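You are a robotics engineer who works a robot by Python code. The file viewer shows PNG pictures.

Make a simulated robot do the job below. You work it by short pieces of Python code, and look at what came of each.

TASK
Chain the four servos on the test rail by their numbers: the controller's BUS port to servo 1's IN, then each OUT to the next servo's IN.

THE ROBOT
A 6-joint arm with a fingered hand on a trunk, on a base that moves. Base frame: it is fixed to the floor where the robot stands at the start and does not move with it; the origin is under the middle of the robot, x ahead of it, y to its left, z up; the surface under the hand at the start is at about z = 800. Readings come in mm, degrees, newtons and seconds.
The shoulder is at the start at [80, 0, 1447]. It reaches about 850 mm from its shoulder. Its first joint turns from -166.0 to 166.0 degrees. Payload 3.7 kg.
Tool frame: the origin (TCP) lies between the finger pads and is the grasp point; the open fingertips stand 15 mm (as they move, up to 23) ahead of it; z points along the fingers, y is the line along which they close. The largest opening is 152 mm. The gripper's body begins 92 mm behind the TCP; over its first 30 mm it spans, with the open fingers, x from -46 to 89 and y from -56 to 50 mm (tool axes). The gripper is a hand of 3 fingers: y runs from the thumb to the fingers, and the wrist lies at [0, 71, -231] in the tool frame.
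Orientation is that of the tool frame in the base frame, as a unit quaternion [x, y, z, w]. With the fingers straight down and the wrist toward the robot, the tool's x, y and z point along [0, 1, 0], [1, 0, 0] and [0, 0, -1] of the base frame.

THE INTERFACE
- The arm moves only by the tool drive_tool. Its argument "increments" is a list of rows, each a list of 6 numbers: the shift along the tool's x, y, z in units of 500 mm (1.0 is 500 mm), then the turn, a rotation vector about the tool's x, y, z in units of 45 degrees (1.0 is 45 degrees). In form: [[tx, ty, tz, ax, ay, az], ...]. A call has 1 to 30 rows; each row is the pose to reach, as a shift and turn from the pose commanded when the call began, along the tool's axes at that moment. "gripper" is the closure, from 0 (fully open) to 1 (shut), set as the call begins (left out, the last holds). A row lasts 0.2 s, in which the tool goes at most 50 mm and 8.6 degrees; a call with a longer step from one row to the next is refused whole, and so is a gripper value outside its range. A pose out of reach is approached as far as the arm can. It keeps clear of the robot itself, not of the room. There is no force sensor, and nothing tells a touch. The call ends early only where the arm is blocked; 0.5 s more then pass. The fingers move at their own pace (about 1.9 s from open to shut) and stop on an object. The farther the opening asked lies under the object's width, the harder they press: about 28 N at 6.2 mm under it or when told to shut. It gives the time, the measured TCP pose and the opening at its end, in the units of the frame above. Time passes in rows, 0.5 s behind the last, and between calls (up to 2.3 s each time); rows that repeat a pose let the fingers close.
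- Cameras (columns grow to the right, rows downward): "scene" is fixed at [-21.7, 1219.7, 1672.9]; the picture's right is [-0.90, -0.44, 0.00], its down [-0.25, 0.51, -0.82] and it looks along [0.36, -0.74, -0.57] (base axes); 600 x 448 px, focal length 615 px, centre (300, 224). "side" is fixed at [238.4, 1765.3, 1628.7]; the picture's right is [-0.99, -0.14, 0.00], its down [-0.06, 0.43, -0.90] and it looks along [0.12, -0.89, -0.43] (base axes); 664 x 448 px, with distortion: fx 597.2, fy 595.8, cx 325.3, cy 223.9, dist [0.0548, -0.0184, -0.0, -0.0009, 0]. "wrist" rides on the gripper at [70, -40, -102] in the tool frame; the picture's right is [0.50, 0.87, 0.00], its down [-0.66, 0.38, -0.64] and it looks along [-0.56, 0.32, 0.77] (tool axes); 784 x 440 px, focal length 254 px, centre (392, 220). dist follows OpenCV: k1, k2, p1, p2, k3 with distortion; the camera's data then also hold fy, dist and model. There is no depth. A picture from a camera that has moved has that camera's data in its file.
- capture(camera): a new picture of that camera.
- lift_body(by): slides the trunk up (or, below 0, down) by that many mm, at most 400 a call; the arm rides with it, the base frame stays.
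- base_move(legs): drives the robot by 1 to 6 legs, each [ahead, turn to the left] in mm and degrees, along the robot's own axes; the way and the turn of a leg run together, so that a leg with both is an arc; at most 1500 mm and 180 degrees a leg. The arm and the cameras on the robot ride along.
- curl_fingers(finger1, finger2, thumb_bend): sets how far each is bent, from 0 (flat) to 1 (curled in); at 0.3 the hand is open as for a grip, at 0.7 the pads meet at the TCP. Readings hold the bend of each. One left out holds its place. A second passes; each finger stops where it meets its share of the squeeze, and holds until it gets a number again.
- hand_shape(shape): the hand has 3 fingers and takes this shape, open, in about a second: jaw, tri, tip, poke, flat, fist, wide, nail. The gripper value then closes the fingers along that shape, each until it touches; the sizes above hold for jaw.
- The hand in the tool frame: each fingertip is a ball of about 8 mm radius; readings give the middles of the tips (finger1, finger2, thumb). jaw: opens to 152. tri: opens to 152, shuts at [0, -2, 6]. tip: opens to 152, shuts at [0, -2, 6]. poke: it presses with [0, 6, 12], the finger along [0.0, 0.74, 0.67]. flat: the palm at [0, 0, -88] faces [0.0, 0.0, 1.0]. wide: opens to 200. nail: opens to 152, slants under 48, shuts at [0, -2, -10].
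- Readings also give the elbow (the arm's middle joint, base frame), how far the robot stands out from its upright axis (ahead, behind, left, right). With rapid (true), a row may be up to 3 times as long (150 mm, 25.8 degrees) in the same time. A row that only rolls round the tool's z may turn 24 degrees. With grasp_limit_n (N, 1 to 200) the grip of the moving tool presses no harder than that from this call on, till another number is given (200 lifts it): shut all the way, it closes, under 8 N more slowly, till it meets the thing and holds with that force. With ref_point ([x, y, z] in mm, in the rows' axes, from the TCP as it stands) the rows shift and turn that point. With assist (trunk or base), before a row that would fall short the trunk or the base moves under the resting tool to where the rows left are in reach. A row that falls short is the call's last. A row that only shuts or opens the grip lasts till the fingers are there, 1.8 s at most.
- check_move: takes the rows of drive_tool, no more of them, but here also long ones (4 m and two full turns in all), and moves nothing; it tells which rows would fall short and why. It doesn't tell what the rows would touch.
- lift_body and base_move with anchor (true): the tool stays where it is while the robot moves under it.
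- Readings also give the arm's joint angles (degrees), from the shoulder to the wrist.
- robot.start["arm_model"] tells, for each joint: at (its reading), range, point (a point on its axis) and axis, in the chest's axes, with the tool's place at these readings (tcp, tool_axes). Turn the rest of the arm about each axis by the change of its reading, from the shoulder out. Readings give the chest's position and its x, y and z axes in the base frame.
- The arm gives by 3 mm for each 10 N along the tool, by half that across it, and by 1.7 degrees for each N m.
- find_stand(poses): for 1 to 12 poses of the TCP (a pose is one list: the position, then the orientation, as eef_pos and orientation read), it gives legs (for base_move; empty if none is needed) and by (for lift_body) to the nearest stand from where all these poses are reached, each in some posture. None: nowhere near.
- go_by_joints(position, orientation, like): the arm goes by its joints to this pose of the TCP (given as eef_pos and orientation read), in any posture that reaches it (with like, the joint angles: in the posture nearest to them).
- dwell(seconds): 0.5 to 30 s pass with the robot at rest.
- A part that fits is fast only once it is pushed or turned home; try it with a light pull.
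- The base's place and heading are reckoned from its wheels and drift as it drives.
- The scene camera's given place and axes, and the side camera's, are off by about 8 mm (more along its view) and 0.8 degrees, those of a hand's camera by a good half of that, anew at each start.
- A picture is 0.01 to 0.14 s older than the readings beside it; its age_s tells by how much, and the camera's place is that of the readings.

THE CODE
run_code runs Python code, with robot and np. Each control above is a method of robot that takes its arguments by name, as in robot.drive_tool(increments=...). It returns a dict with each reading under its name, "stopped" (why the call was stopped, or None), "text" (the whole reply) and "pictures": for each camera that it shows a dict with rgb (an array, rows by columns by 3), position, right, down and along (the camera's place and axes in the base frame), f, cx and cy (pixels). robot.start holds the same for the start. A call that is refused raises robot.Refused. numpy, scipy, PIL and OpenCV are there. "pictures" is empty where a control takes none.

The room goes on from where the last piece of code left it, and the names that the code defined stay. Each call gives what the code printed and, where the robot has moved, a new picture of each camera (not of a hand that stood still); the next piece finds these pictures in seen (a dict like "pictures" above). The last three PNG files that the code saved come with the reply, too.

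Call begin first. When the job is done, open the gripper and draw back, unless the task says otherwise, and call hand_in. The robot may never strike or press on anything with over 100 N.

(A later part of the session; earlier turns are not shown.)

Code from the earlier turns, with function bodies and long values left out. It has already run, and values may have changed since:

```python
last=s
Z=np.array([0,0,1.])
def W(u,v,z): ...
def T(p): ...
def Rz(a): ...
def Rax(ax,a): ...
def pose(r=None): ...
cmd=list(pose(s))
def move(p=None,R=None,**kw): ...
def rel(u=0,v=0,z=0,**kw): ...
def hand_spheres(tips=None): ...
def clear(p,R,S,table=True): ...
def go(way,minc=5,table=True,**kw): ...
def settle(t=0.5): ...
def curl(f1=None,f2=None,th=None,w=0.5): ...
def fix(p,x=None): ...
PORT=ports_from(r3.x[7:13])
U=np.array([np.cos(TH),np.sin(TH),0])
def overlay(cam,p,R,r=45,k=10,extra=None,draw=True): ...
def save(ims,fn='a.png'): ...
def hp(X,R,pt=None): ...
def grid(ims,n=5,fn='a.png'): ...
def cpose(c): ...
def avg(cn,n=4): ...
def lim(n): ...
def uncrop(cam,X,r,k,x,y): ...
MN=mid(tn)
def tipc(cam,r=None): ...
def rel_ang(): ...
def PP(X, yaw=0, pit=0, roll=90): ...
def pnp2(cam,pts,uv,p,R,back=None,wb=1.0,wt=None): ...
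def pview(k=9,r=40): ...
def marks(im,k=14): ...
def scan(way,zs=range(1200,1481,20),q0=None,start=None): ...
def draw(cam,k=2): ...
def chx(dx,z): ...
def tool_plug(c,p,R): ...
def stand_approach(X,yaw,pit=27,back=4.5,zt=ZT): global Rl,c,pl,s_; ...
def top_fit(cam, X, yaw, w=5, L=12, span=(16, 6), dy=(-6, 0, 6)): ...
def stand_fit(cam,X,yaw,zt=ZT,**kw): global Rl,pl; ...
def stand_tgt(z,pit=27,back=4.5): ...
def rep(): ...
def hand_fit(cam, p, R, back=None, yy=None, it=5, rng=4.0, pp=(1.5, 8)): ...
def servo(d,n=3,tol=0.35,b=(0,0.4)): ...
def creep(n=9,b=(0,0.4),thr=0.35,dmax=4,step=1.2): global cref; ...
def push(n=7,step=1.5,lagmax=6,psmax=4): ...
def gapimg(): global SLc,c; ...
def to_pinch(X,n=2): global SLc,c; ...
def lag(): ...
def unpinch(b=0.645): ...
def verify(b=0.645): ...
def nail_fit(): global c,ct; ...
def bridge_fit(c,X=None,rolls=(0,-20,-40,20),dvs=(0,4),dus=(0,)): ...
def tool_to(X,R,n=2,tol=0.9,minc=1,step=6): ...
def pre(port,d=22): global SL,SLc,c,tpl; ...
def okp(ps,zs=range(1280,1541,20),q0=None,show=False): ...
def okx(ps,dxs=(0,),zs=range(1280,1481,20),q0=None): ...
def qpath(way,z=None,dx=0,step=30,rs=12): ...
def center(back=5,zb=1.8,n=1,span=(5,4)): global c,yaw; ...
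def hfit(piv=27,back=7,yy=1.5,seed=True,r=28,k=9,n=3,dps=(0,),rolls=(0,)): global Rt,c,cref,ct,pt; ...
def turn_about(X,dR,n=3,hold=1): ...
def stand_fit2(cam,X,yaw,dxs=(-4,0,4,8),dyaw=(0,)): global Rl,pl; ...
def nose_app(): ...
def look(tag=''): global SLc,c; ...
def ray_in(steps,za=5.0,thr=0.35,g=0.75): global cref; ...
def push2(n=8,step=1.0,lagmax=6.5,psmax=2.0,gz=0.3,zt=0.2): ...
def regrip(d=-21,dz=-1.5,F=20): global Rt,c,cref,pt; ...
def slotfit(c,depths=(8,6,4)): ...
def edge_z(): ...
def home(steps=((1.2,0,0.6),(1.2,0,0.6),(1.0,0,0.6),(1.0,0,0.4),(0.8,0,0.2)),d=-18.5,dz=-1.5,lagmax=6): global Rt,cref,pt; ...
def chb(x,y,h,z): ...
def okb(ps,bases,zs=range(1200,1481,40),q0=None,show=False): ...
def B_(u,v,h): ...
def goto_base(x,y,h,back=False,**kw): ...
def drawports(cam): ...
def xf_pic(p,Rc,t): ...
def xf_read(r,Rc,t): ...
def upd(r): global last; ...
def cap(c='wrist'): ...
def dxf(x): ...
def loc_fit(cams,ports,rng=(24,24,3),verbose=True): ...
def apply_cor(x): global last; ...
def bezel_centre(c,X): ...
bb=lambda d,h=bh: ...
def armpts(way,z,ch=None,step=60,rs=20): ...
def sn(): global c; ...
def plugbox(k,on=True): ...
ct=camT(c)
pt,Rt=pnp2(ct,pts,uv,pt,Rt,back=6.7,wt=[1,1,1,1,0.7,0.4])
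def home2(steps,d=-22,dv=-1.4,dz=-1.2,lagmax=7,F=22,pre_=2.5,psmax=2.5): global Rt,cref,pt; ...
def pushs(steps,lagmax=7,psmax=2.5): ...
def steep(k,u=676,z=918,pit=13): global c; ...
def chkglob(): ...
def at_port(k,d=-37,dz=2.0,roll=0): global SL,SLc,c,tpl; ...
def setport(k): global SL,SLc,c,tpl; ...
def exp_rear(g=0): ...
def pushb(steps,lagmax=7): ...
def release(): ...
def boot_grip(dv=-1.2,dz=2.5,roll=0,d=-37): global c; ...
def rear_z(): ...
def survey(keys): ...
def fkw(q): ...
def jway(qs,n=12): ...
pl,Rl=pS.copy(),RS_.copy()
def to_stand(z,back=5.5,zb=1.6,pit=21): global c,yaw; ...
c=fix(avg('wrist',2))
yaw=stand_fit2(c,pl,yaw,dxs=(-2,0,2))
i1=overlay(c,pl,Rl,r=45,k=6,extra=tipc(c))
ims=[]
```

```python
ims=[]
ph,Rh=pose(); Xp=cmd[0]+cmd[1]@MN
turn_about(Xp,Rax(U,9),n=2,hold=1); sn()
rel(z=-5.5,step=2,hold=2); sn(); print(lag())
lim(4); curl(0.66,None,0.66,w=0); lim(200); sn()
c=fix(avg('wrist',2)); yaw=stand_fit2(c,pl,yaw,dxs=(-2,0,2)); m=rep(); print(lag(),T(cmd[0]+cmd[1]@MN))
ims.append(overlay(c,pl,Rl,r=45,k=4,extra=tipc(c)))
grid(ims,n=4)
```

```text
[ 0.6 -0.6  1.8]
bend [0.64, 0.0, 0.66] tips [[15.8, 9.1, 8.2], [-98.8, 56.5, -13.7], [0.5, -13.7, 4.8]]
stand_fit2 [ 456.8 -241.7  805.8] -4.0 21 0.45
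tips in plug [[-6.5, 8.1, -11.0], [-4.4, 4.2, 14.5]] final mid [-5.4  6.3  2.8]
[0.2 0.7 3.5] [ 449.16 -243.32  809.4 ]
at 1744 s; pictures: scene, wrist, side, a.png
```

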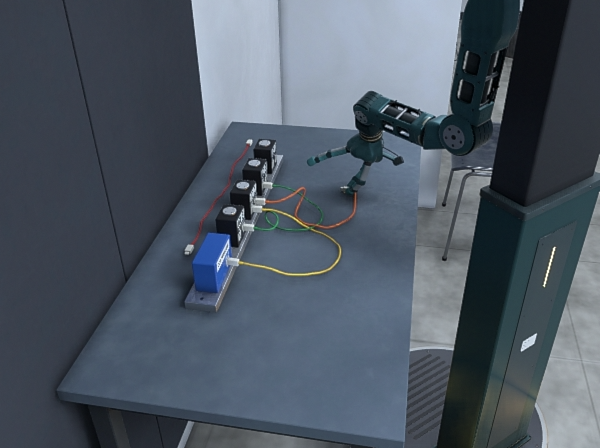

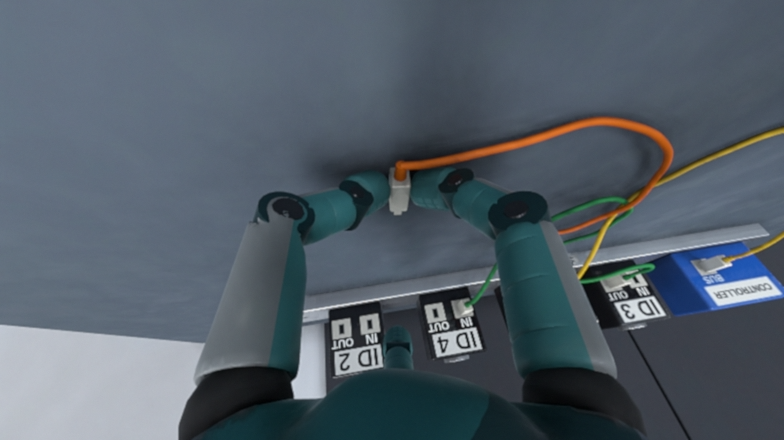

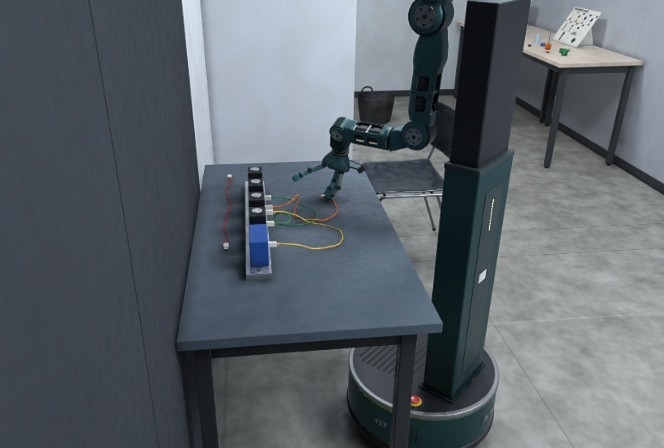

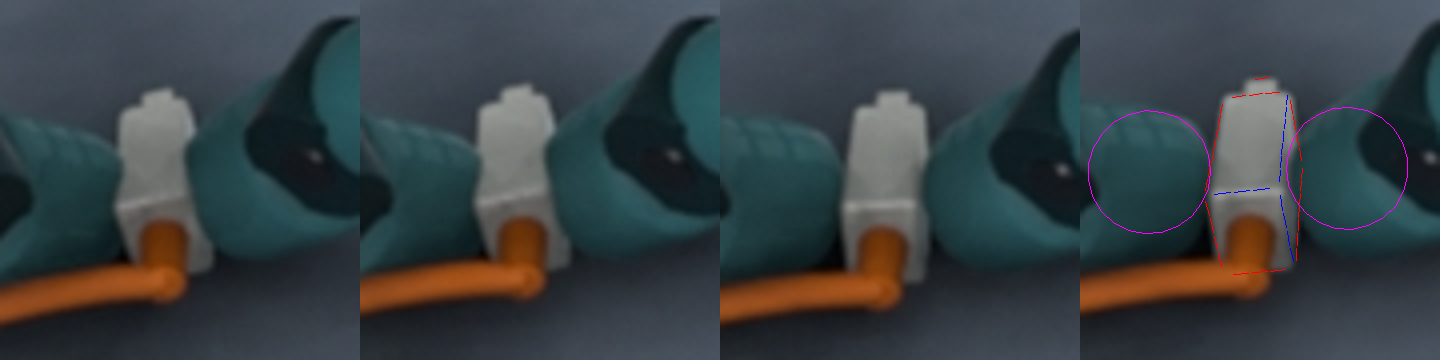

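```python
ims=[]
curl(0.648,None,0.648,w=0); sn()
Xp=cmd[0]+cmd[1]@MN; turn_about(Xp,Rz(-2)@Rax(U,-8),n=2,hold=2)
c=fix(avg('wrist',2)); yaw=stand_fit2(c,pl,yaw,dxs=(-2,0,2),dyaw=(-3,0,3)); m=rep(); print(lag(),T(cmd[0]+cmd[1]@MN))
ims.append(overlay(c,pl,Rl,r=45,k=4,extra=tipc(c)))
move(cmd[0]+Rl[:,0]*(-5-m[0])*0.8+Rl[:,2]*(1.3-m[2])*0.8-Z*1.2,hold=2)
curl(0.662,None,0.662,w=0)
c=fix(avg('wrist',2)); yaw=stand_fit2(c,pl,yaw,dxs=(-2,0,2)); m=rep(); print(lag(),T(cmd[0]+cmd[1]@MN))
ims.append(overlay(c,pl,Rl,r=45,k=4,extra=tipc(c)))
grid(ims,n=4)
```

```text
bend [0.64, 0.0, 0.64] tips [[17.7, 9.8, 6.6], [-98.8, 56.5, -13.7], [-0.4, -16.8, 4.5]]
stand_fit2 [ 457.2 -241.2  805.8] -2.2 36 0.36
tips in plug [[-10.2, 5.2, -14.1], [-10.8, 2.9, 22.4]] final mid [-7.8  6.7  3.3]
[0.5 0.3 4.7] [ 449.16 -243.32  809.4 ]
bend [0.68, 0.0, 0.63] tips [[12.1, 6.9, 5.3], [-98.8, 56.5, -13.7], [0.1, -21.0, 5.7]]
stand_fit2 [ 452.5 -243.1  805.8] -6.5 26 0.25
tips in plug [[-2.2, 6.3, -10.6], [-3.4, 4.5, 19.7]] final mid [-1.6  5.4  1.4]
[-0.   0.3  2.8] [ 451.48 -241.82  808.2 ]
at 1749 s; pictures: scene, wrist, side, a.png
```

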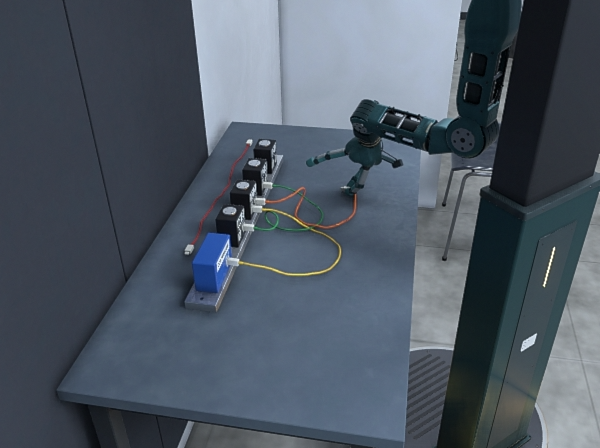

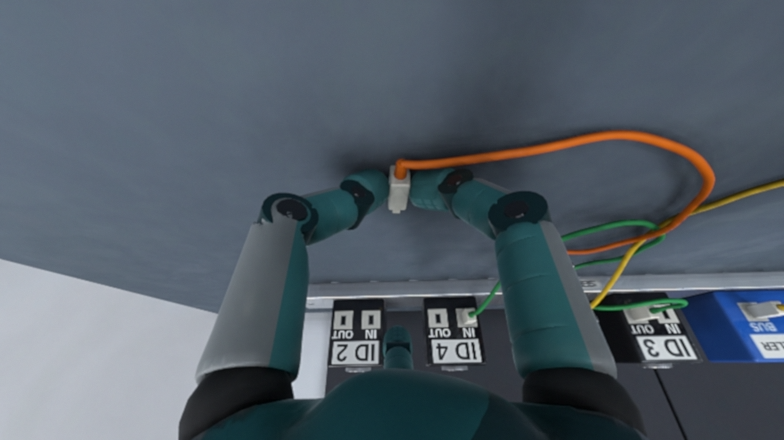

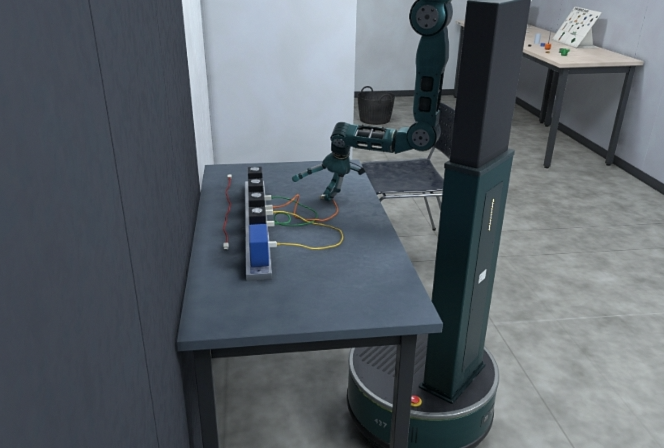

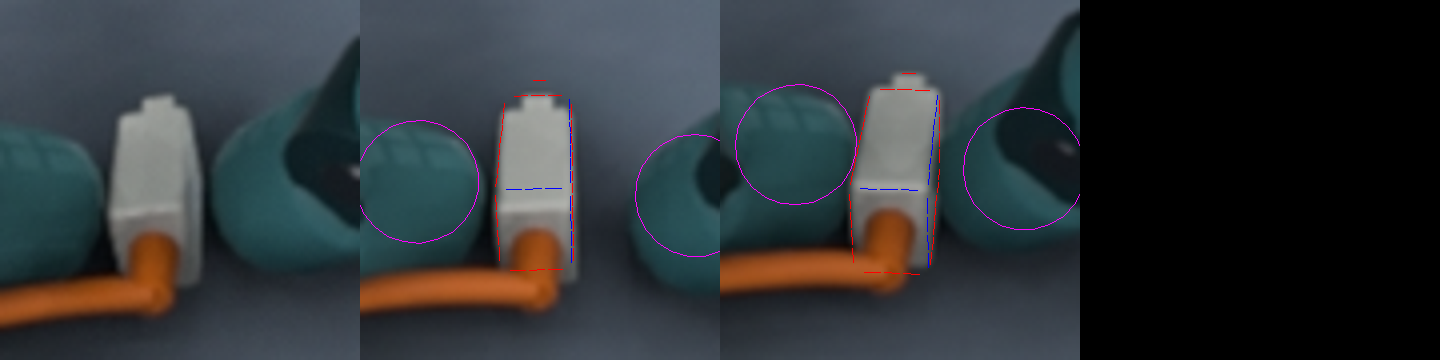

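```python
ims=[]
curl(0.648,None,0.648,w=0.5)
rel(0,0,1.5,hold=0)
Xp=cmd[0]+cmd[1]@MN; dR=Rz(-3); move(Xp+dR@(cmd[0]-Xp)-Rl[:,0]*3.2,dR@cmd[1],hold=1); rel(0,0,-1.3,hold=2)
c=fix(avg('wrist',2)); yaw=stand_fit2(c,pl,yaw,dxs=(-1,0,1),dyaw=(-3,0,3)); m=rep(); print(lag(),T(cmd[0]+cmd[1]@MN))
ims.append(overlay(c,pl,Rl,r=45,k=5,extra=tipc(c)))
grid(ims,n=2)
```

```text
bend [0.64, 0.0, 0.61] tips [[17.7, 10.1, 6.7], [-98.8, 56.5, -13.7], [0.6, -27.1, 8.2]]
stand_fit2 [ 454.2 -242.9  805.8] -6.7 38 0.21
tips in plug [[-5.9, 6.3, -15.3], [-8.2, 4.2, 25.7]] final mid [-3.4  8.   2.3]
[ 2.9 -1.5  6. ] [ 448.3  -241.46  808.4 ]
at 1752 s; pictures: scene, wrist, side, a.png
```

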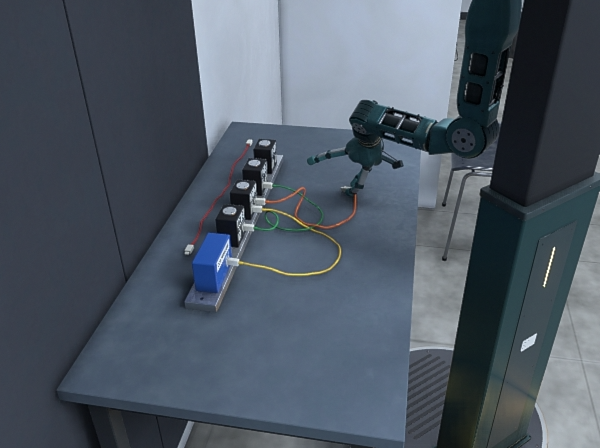

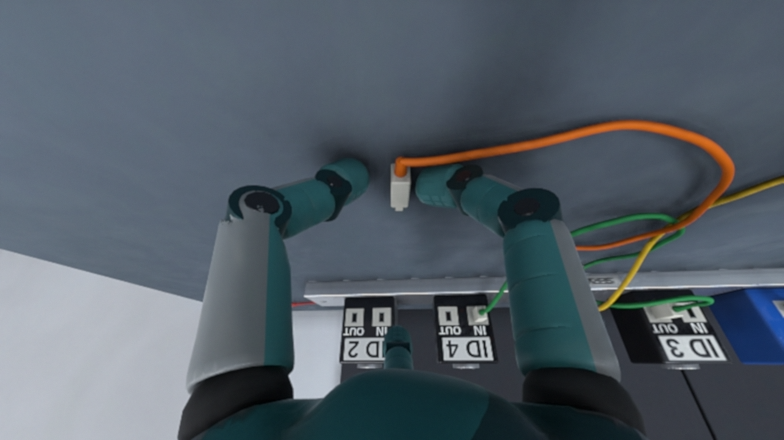

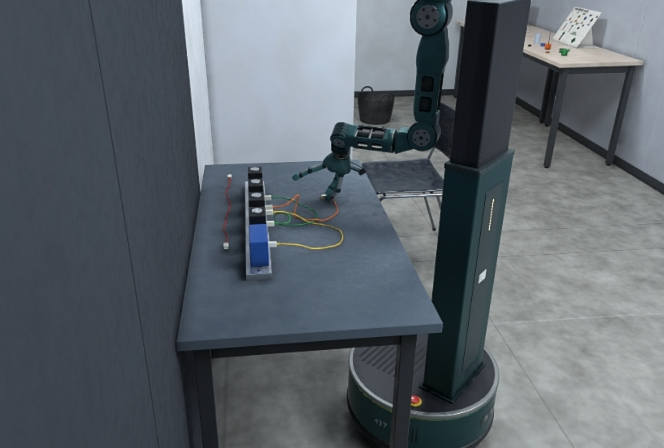

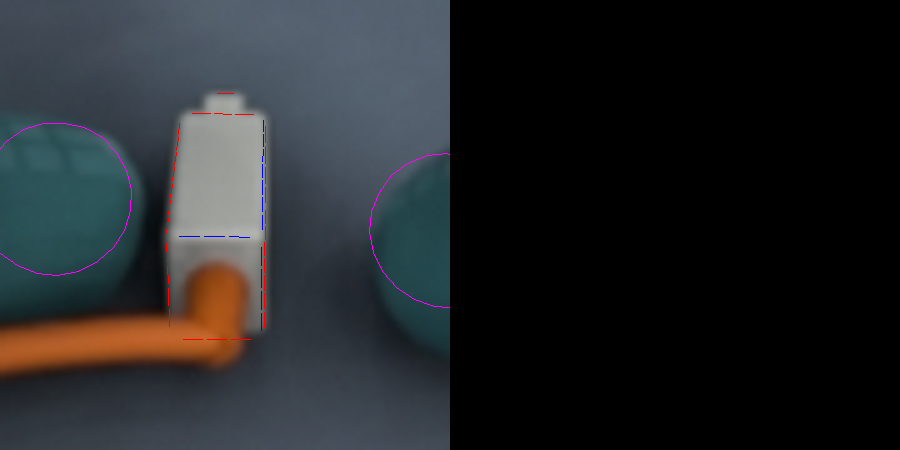

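```python
ims=[]
rel(0,0,8,hold=2,step=3); curl(0.656,None,0.656,w=0.5); print(lag())
c=fix(avg('wrist',2)); yaw=stand_fit2(c,pl,yaw,dxs=(-1,0,1),dyaw=(-3,0,3)); m=rep(); print(lag(),T(cmd[0]+cmd[1]@MN))
ims.append(overlay(c,pl,Rl,r=45,k=5,extra=tipc(c)))
move(cmd[0]+Rl[:,0]*(-5-m[0])*0.8+Rl[:,2]*(1.3-m[2])*0.8,hold=1)
rel(0,0,-(m[1]-5.6)*0.8,hold=2,step=2)
c=fix(avg('wrist',2)); yaw=stand_fit2(c,pl,yaw,dxs=(-1,0,1)); m=rep(); print(lag(),T(cmd[0]+cmd[1]@MN),last['bend'])
ims.append(overlay(c,pl,Rl,r=45,k=5,extra=tipc(c)))
grid(ims,n=2)
```

```text
bend [0.65, 0.0, 0.65] tips [[15.2, 9.2, 7.9], [-98.8, 56.5, -13.7], [0.1, -17.6, 5.5]]
[0.9 0.2 1.8]
stand_fit2 [ 455.  -241.7  805.8] -7.3 38 0.27
tips in plug [[-6.0, 9.7, -14.8], [-6.5, 11.5, 16.0]] final mid [-5.4 11.7  0.8]
[0.9 0.2 1.8] [ 448.3  -241.46  816.4 ]
stand_fit2 [ 457.  -242.   805.8] -7.6 37 0.29
tips in plug [[-6.3, 6.2, -14.9], [-6.6, 8.1, 15.9]] final mid [-5.6  8.2  0.7]
[0.2 0.4 1.7] [ 448.54 -241.88  811.52] [0.65, 0.0, 0.65]
at 1757 s; pictures: scene, wrist, side, a.png
```

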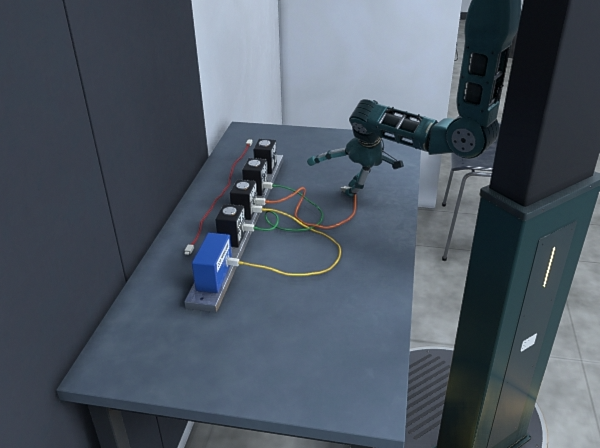

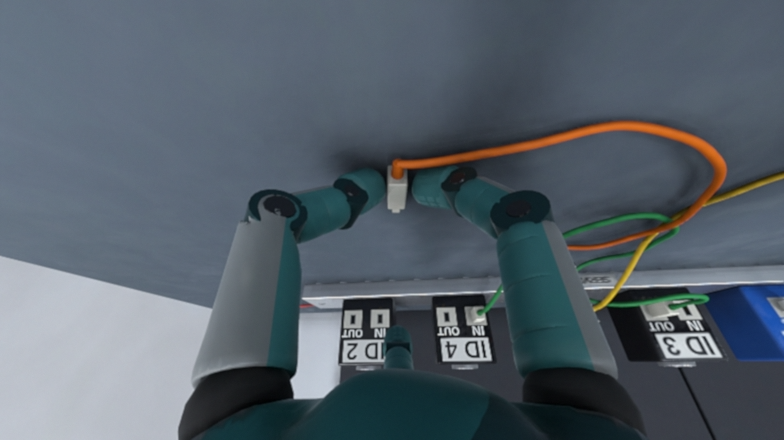

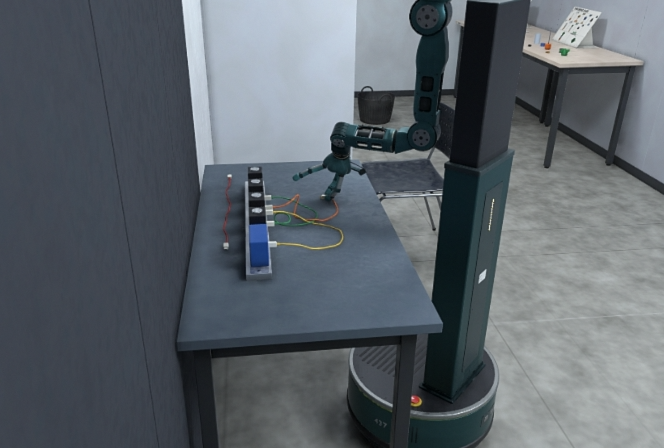

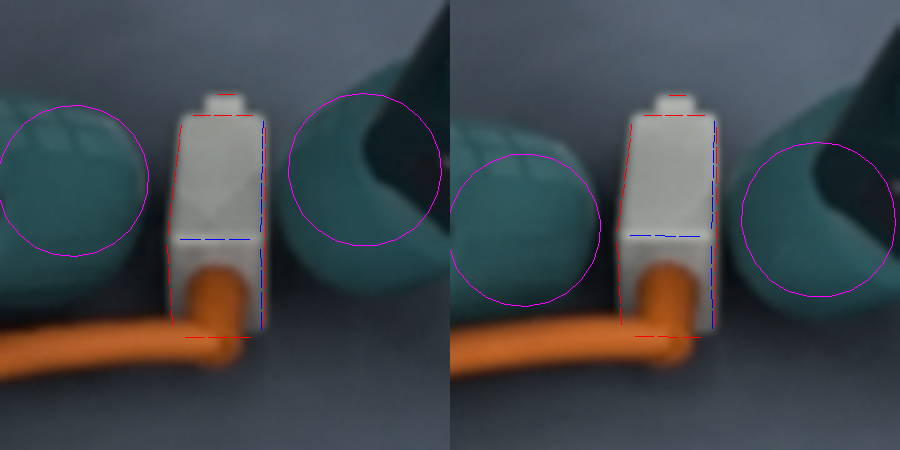

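```python
ims=[]
Xp=cmd[0]+cmd[1]@MN; dR=Rax(U,3); move(Xp+dR@(cmd[0]-Xp)+W(0.6,-0.4,-2.6),dR@cmd[1],hold=2,step=2); print(lag(),T(pose()[0]+pose()[1]@MN)); sn()
lim(6); curl(0.70,None,0.684,w=0.5); sn(); print(last['opening'],lag())
rel(z=6,step=3,hold=2); sn(); print(last['opening'],lag()); settle(1.0); sn()
grid(ims,n=4)
```

```text
[1.3 0.8 2.6] [ 450.47 -241.55  811.55]
bend [0.66, 0.0, 0.68] tips [[13.2, 6.8, 7.8], [-98.8, 56.5, -13.7], [0.3, -12.7, 6.2]]
9.0 [ 1.7 -0.1  2.5]
9.2 [0.9 0.6 2.1]
at 1763 s; pictures: scene, wrist, side, a.png
```

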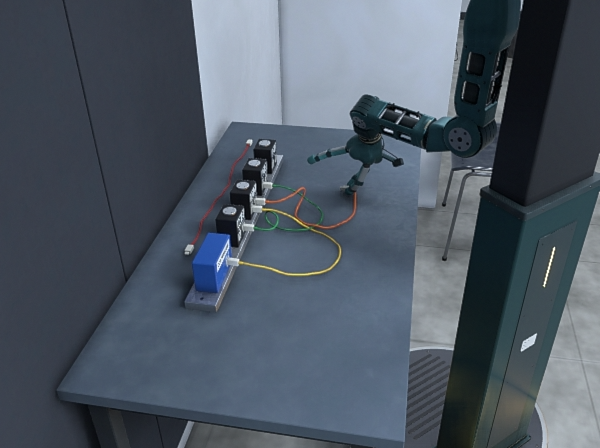

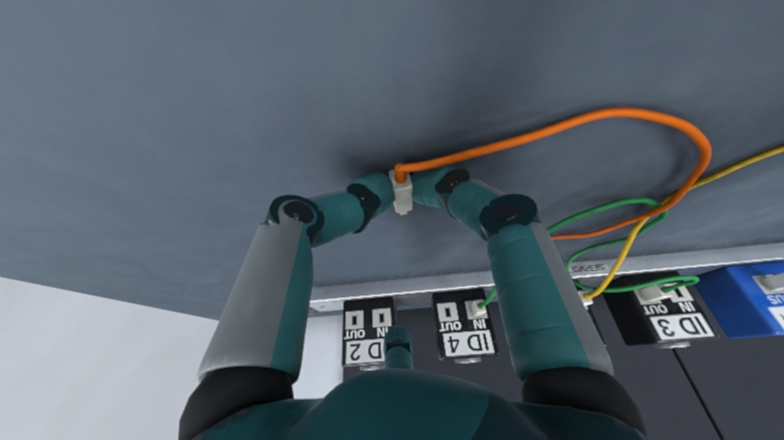

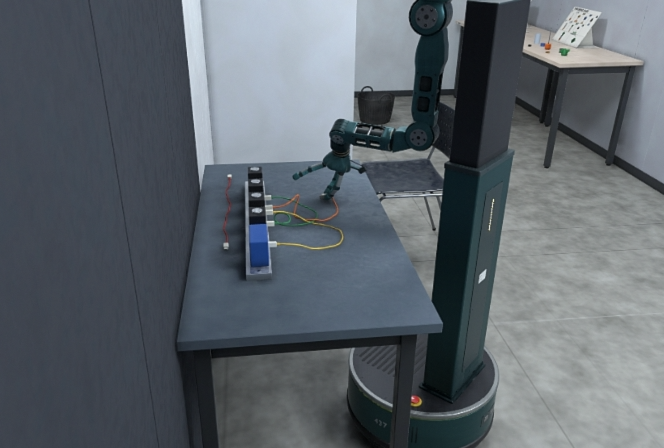

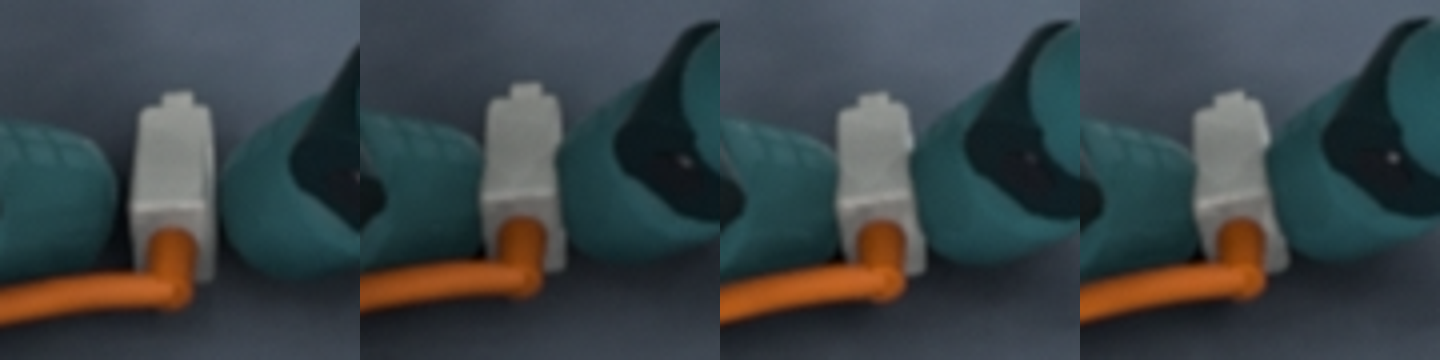

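```python
ims=[]
for i in range(4): settle(1.5); sn(); print(last['opening'],last['fingertips'])
grid(ims,n=4)
```

```text
9.0 [[14.0, 7.9, 9.3], [-98.8, 56.5, -13.7], [-0.5, -11.0, 6.6]]
9.0 [[14.0, 7.9, 9.3], [-98.8, 56.5, -13.7], [-0.5, -11.0, 6.6]]
9.0 [[14.0, 7.9, 9.3], [-98.8, 56.5, -13.7], [-0.5, -11.0, 6.6]]
9.0 [[14.0, 7.9, 9.3], [-98.8, 56.5, -13.7], [-0.5, -11.0, 6.6]]
at 1769 s; pictures: scene, wrist, side, a.png
```

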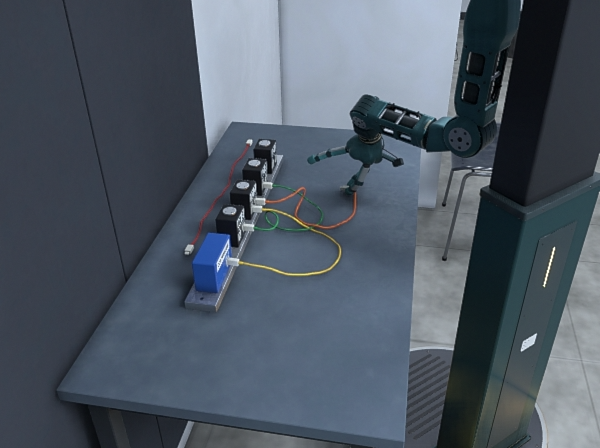

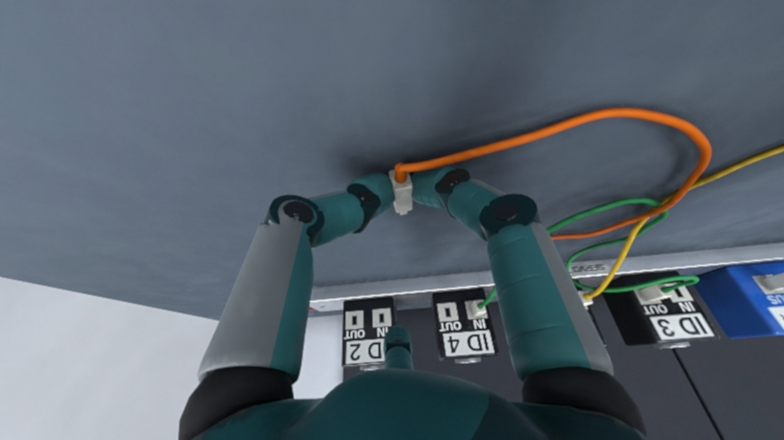

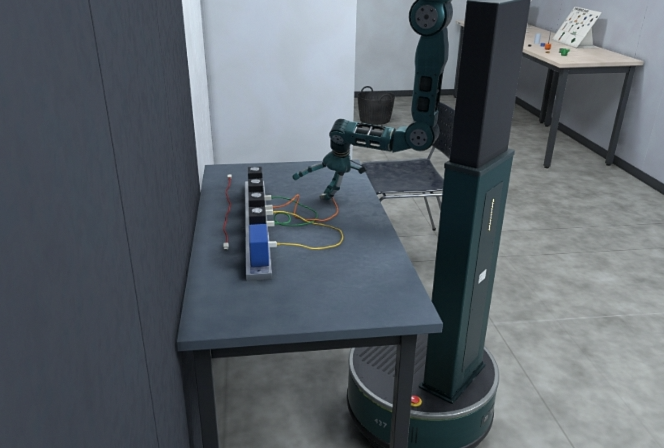

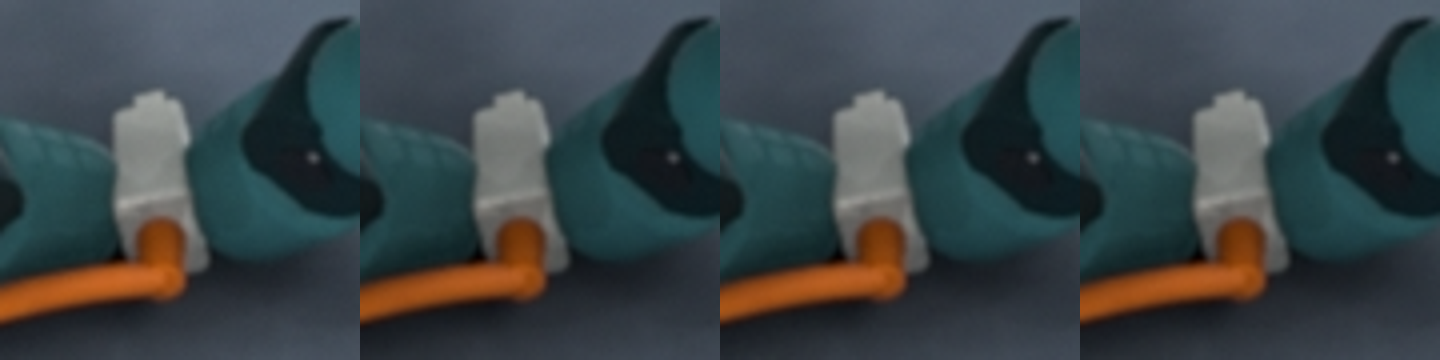

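```python
ims=[]; cref=c
Rc_=cmd[1].copy()
for X in (W(490,-262,818),W(525,-280,824),W(535,-283,842)):
    go([hp(X,Rc_,MN)],step=6,table=False,minc=3); settle(); sn(); print(last['opening'])
im=hfit(21,5,4.5,dps=(-5,0,5),rolls=(-10,-18)); save([im],'b.png'); grid(ims,n=3)
```

```text
9.0
9.0
9.0
   12.7 [ 5.1  0.8 14.5] [ 3.   0.7 80.5] {'n': {'s': 9, 'f': 4, 'n': 3, 'r': 5}, 'rms': 0.41}
   12.7 [ 5.1  0.8 14.5] [ 3.1  0.7 80.5] {'n': {'s': 9, 'f': 4, 'n': 3, 'r': 5}, 'rms': 0.41}
   12.7 [ 5.1  0.8 14.5] [ 2.9  0.7 80.5] {'n': {'s': 9, 'f': 4, 'n': 3, 'r': 5}, 'rms': 0.41}
   12.7 [ 5.1  0.8 14.5] [ 2.9  0.7 80.5] {'n': {'s': 9, 'f': 4, 'n': 3, 'r': 5}, 'rms': 0.41}
hfit [ 5.1  0.8 14.5] [ 2.9  0.7 80.5] {'n': {'s': 9, 'f': 4, 'n': 3, 'r': 5}, 'rms': 0.41} tips [[-5.2, 5.1, -10.2], [-4.5, 4.8, 13.8]]
at 1776 s; pictures: scene, wrist, side, b.png, a.png
```

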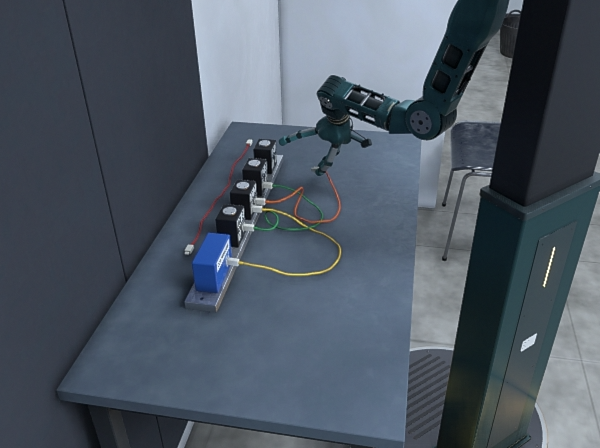

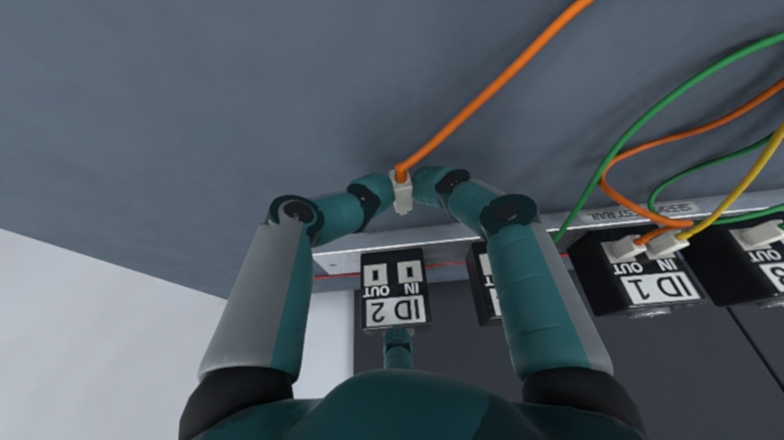

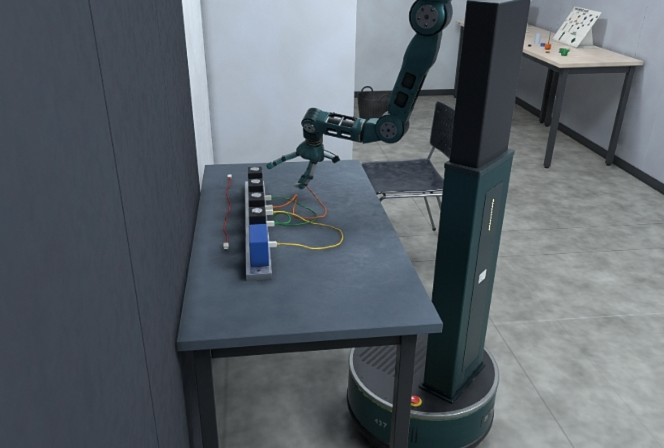

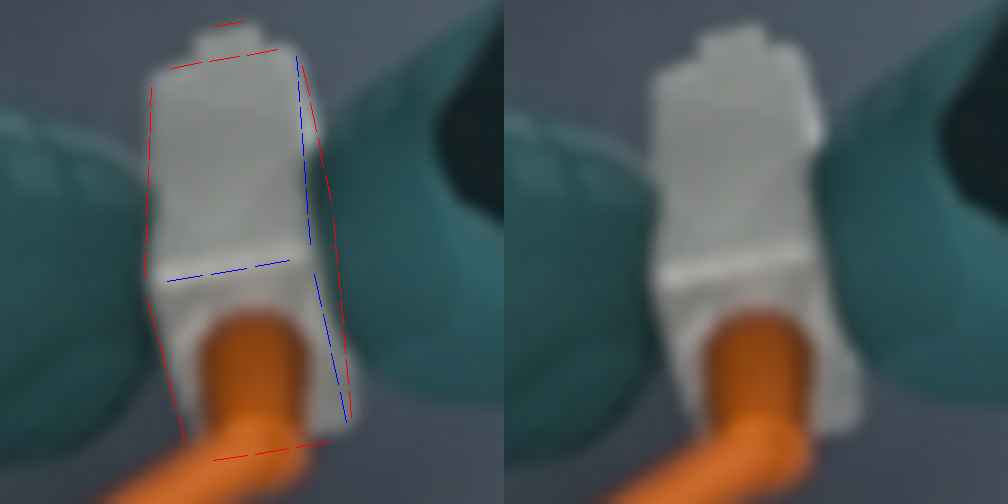

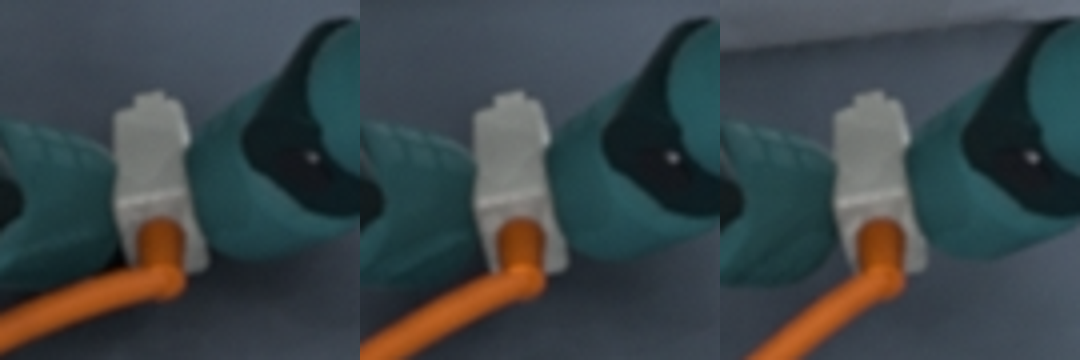

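```python
X0=pt.copy()
pts=[(19.8,4.8,-2.4),(19.8,4.8,2.4),(11.7,6.8,-4.9),(11.7,6.8,4.7),(-11.8,6.7,-4.9),(-11.8,6.7,4.8),(-11.8,-6.8,4.9)]
px=[(193,38),(260,23),(148,74),(294,42),(148,284),(309,250),(360,430)]
uv=[uncrop(ct,X0,28,9,*p) for p in px]
pt2,Rt2=pnp2(ct,pts,uv,pt,Rt,back=4.9,wt=[1,1,1,1,0.8,0.6,0.8]); pt,Rt=pt2,Rt2; print(pt,rel_ang(),((np.array(last['fingertips'])[[0,2]]-pt)@Rt).round(1)); cref=c
save([overlay(ct,pt,Rt,r=28,k=10)])
S=hand_spheres()
for d in (60,40,22,10,0,-8): print(d,clear(*PP(PORT['2in']-d*U),S))
scan([PP(PORT['2in']-80*U+12*Z),PP(PORT['2in']+8*U)],zs=range(1380,1481,20))
```

```text
res [ 0.   0.3 -0.   0.2 -0.2 -0.2  0.3 -0.4  0.2  0.1 -0.2  0.2 -0.1 -0.1  0. ]
[ 5.07  0.63 14.19] [ 3.5 -0.9 78.5] [[ -5.    5.1 -10.3]
 [ -4.6   3.9  13.7]]
60 (6.19957858579221, 'h2')
40 (6.19957858579221, 'h2')
22 (12.114042232808831, 's2')
10 (18.120383334175102, 's2')
0 (16.61313063961495, 's2')
-8 (8.613130639614951, 's2')
[(1380, 'ok19'), (1400, 'ok23'), (1420, 'ok27'), (1440, 'ok27'), (1460, 'ok20'), (1480, 'ok6')]
at 1776 s; pictures: a.png
```

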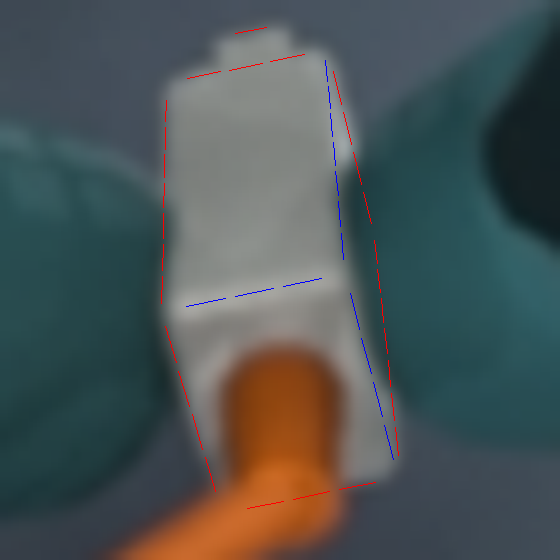

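```python
go([PP(PORT['2in']-85*U+12*Z)],step=8,rstep=3)
pre('2in'); i1=pview(k=7)
servo(10,1); servo(5,1,b=(0,1.2)); e,ap,sl,ps,im=look('at5')
save([i1,pview(k=7)]); save([im],'b.png')
```

```text
slot [ 667.81 -283.31  845.4 ] tip [ 645.33 -285.82  847.1 ] [-17.6, 25.0, 0.0, 64.8, -20.7, -81.0, -76.4]
servo 10 tip-slot [-22.48  -2.51   1.71] q 0.06 slot [ 667.8 -283.3  845.4] lag [ 0.8 -3.   2.1] pshift [ 0.1  -0.17]
servo 5 tip-slot [-9.18  1.55  0.82] q 0.15 slot [ 667.8 -283.1  845. ] lag [ 1.6 -1.   1.9] pshift [ 0.17 -0.13]
at5 tip [-5.9  0.5  1.5] app [1.14 3.01] lag [ 0.9 -0.4  2.1] ps [0.07 0.26]
at 1781 s; pictures: scene, wrist, side, a.png, b.png
```

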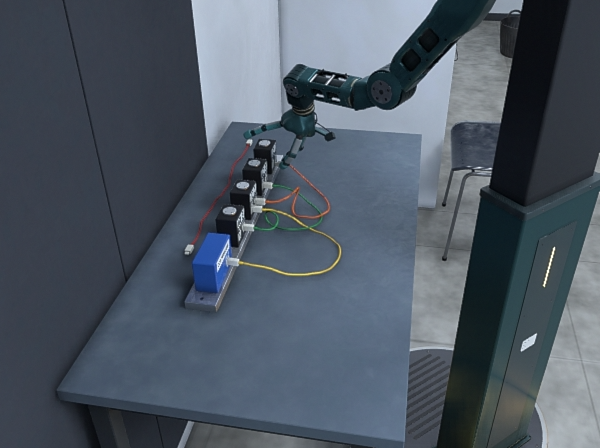

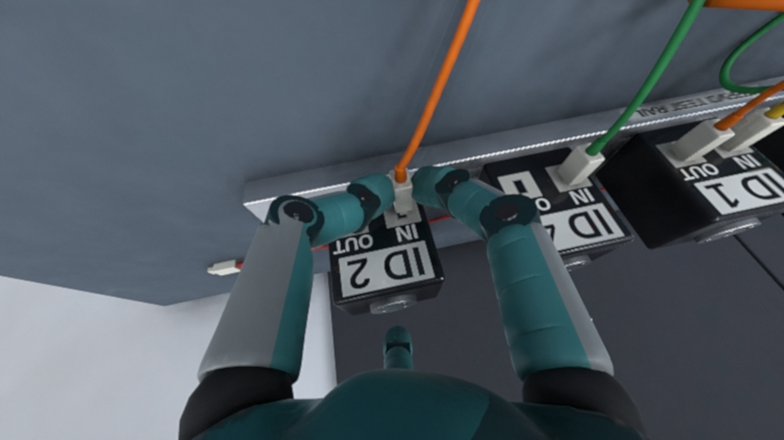

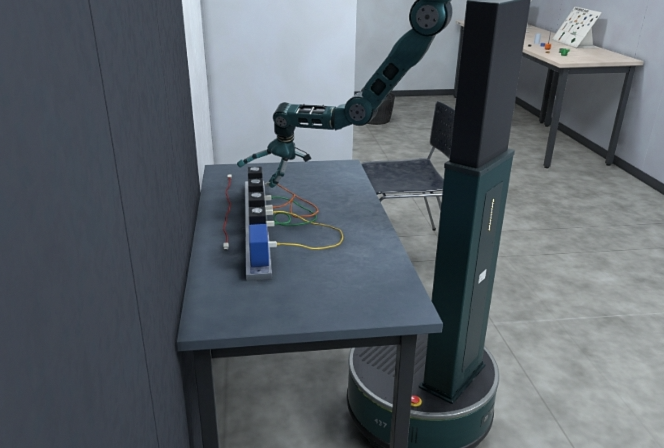

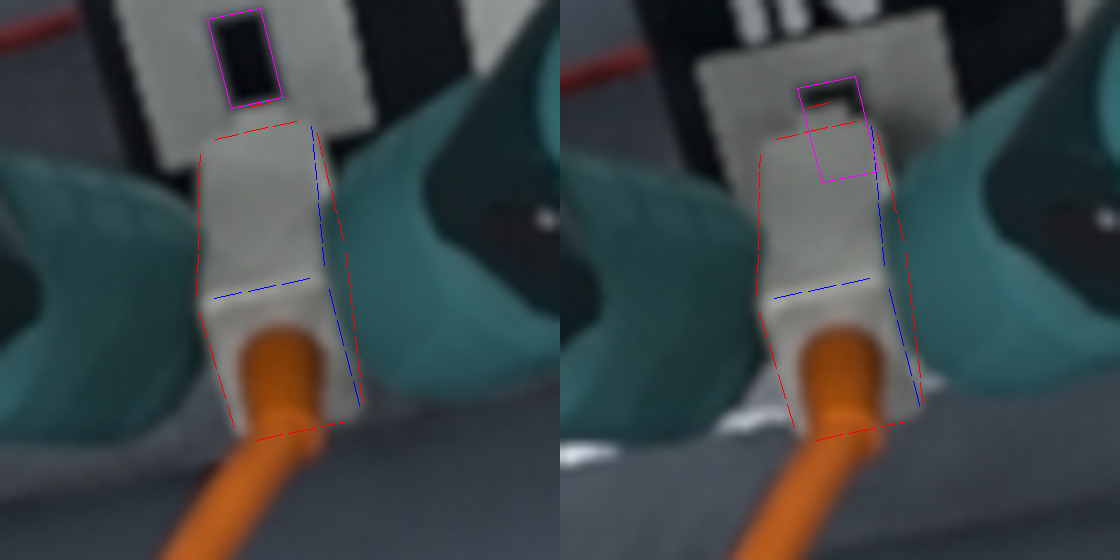

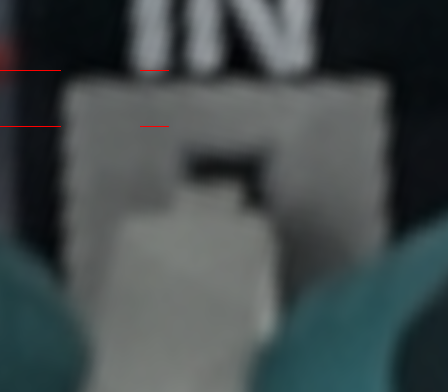

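```python
ims=ray_in([(1,4.2),(1,4.7),(1,4.9),(1,5.0),(0.8,5.0),(0.8,5.1),(0.7,5.2),(0.7,5.3)],thr=0.6,g=0.6)
grid(ims,n=4)
```

```text
start tip [-5.9  0.5  1.5] app [1.14 3.01] lag [ 0.9 -0.4  2.1] ps [0.07 0.26]
du 1 tip [-3.8 -0.6  0.7] app [-0.22  3.4 ] lag [1.7 0.2 1.7] ps [0.04 0.06]
du 1 tip [-4.6  0.3  1.5] app [0.82 3.75] lag [0.4 0.1 2.2] ps [ 0.01 -0.03]
du 1 tip [-2.   0.1  1.3] app [0.32 4.91] lag [ 2.  -0.1  1.5] ps [-0.11 -0.16]
du 1 tip [-2.2  0.2  1.1] app [0.52 4.65] lag [0.8 0.2 1.9] ps [-0.07 -0.15]
du 0.8 tip [-2.3 -0.7  1.6] app [-0.43  5.04] lag [ 0.  -0.1  2.4] ps [-0.1  -0.22]
du 0.8 tip [-0.2 -0.3  0.9] app [-0.25  5.51] lag [ 0.7 -0.9  2.6] ps [-0.15 -0.2 ]
du 0.7 tip [-0.1 -0.3  1. ] app [-0.28  5.61] lag [ 0.1 -1.1  3.3] ps [-0.14 -0.19]
du 0.7 tip [ 1.  -0.   0.8] app [-0.06  5.98] lag [ 0.7 -0.4  2.9] ps [-0.13 -0.69]
at 1787 s; pictures: scene, wrist, side, a.png
```

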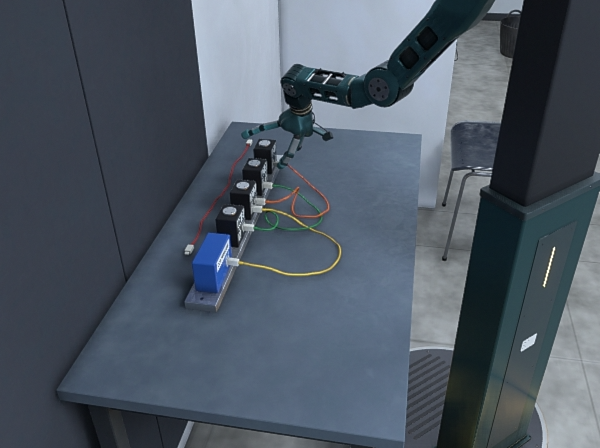

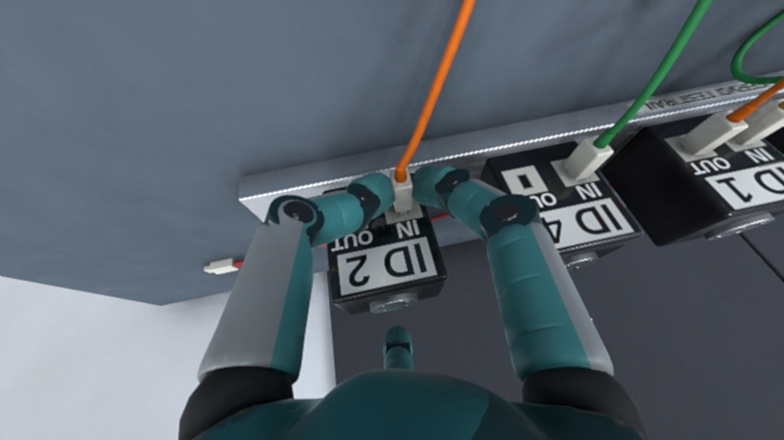

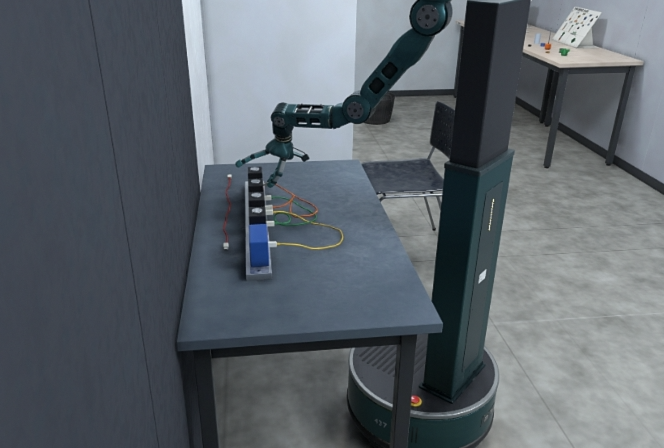

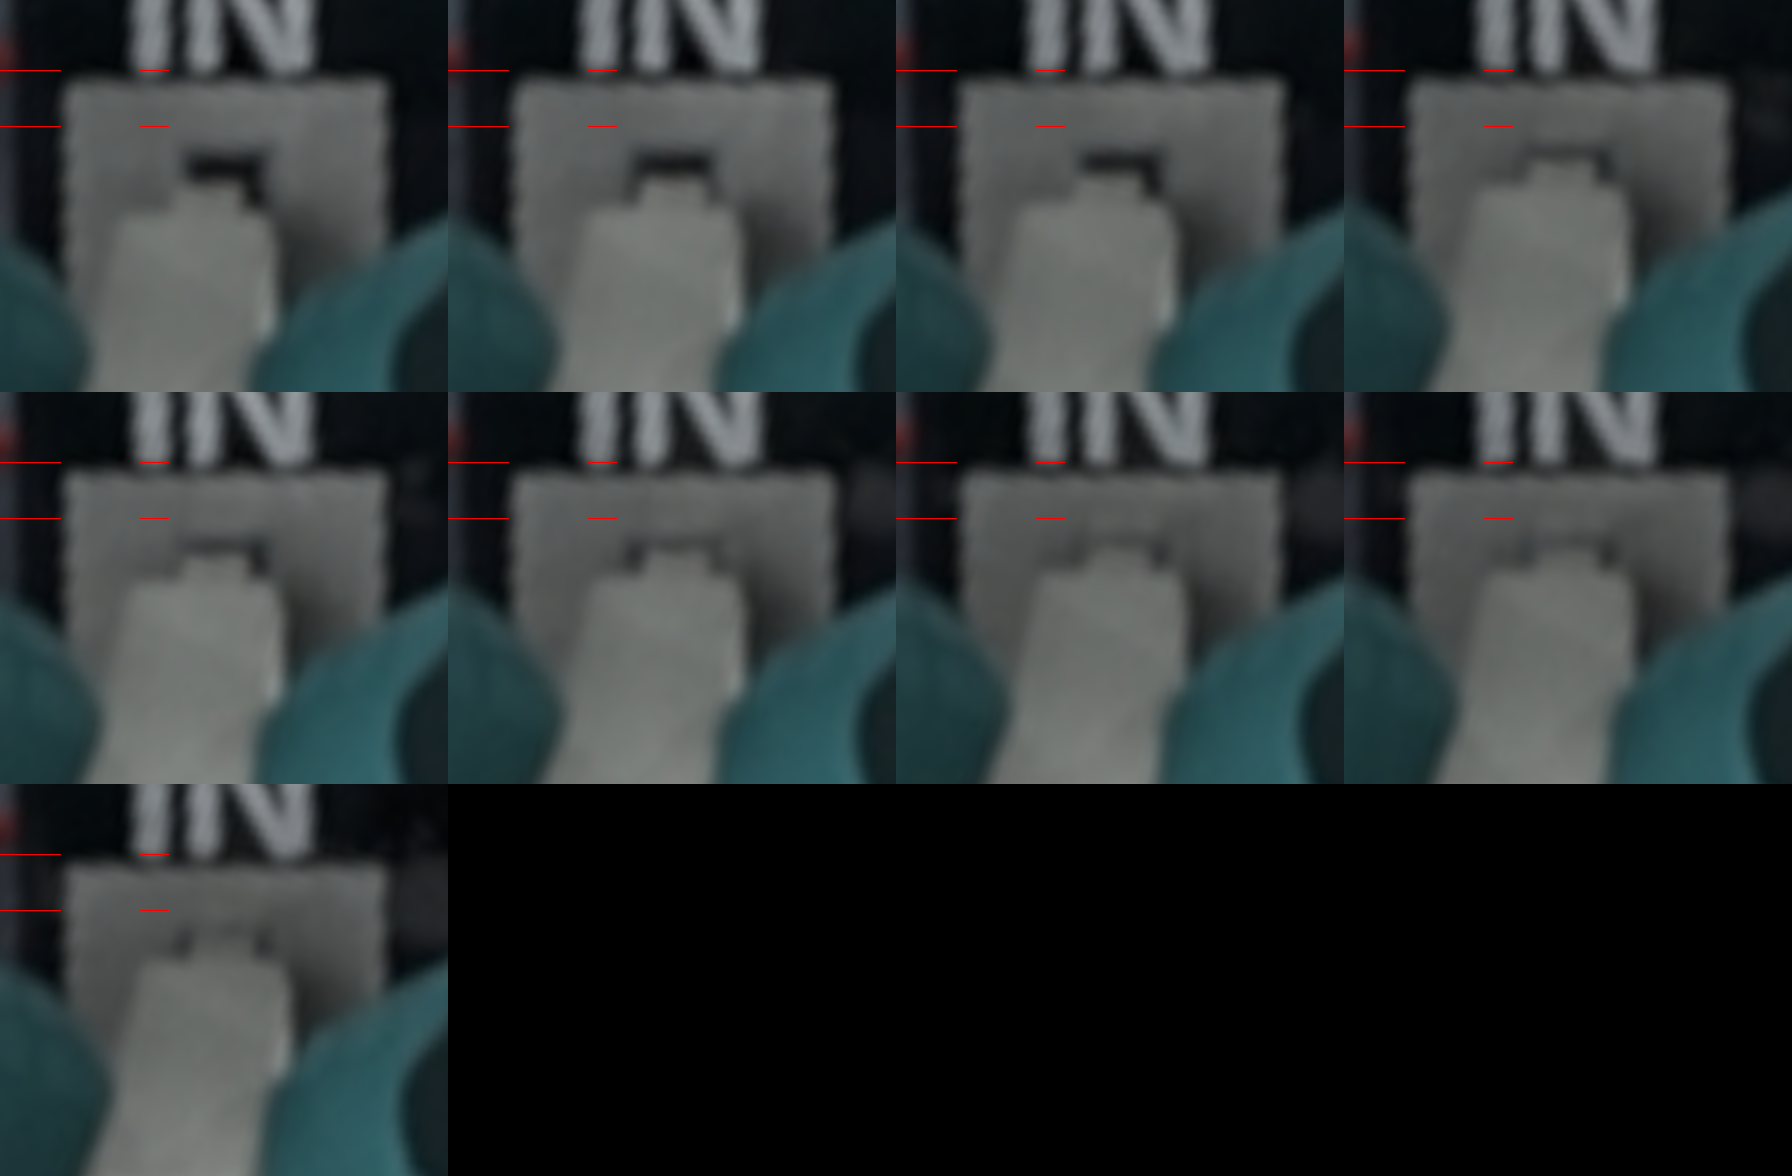

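```python
ims=[]
for s in [(0,-0.1,-0.5),(0.5,-0.2,-0.3),(0.8,0,0),(0.8,0,0),(0.8,0,0),(0.8,0,0)]:
    rel(*s,hold=2); e,ap,sl,ps,im=look(str(s)); ims.append(im); print('  edge',edge_z(),last['opening'])
    if (lag()[0]+T(cpose(c)[0]-cmd[0])[0])/2<-2 or np.linalg.norm(ps)>1.8: break
grid(ims,n=4)
```

```text
(0, -0.1, -0.5) tip [ 2.6  0.2 -0.9] app [-0.03  5.19] lag [1.3 0.5 3.3] ps [-0.17 -0.78]
  edge 3.43 9.0
(0.5, -0.2, -0.3) tip [ 2.9  0.4 -1. ] app [0.15 5.25] lag [1.1 0.8 3.5] ps [-0.11 -0.95]
  edge 3.36 9.0
(0.8, 0, 0) tip [ 2.3 -0.3 -0.9] app [-0.48  5.05] lag [0.7 0.1 3.4] ps [-0.12 -1.72]
  edge 4.93 9.0
(0.8, 0, 0) tip [ 2.5  0.6 -0.4] app [0.37 5.61] lag [0.3 1.2 3.1] ps [ 0.29 -2.32]
  edge 3.07 9.0
at 1790 s; pictures: scene, wrist, side, a.png
```

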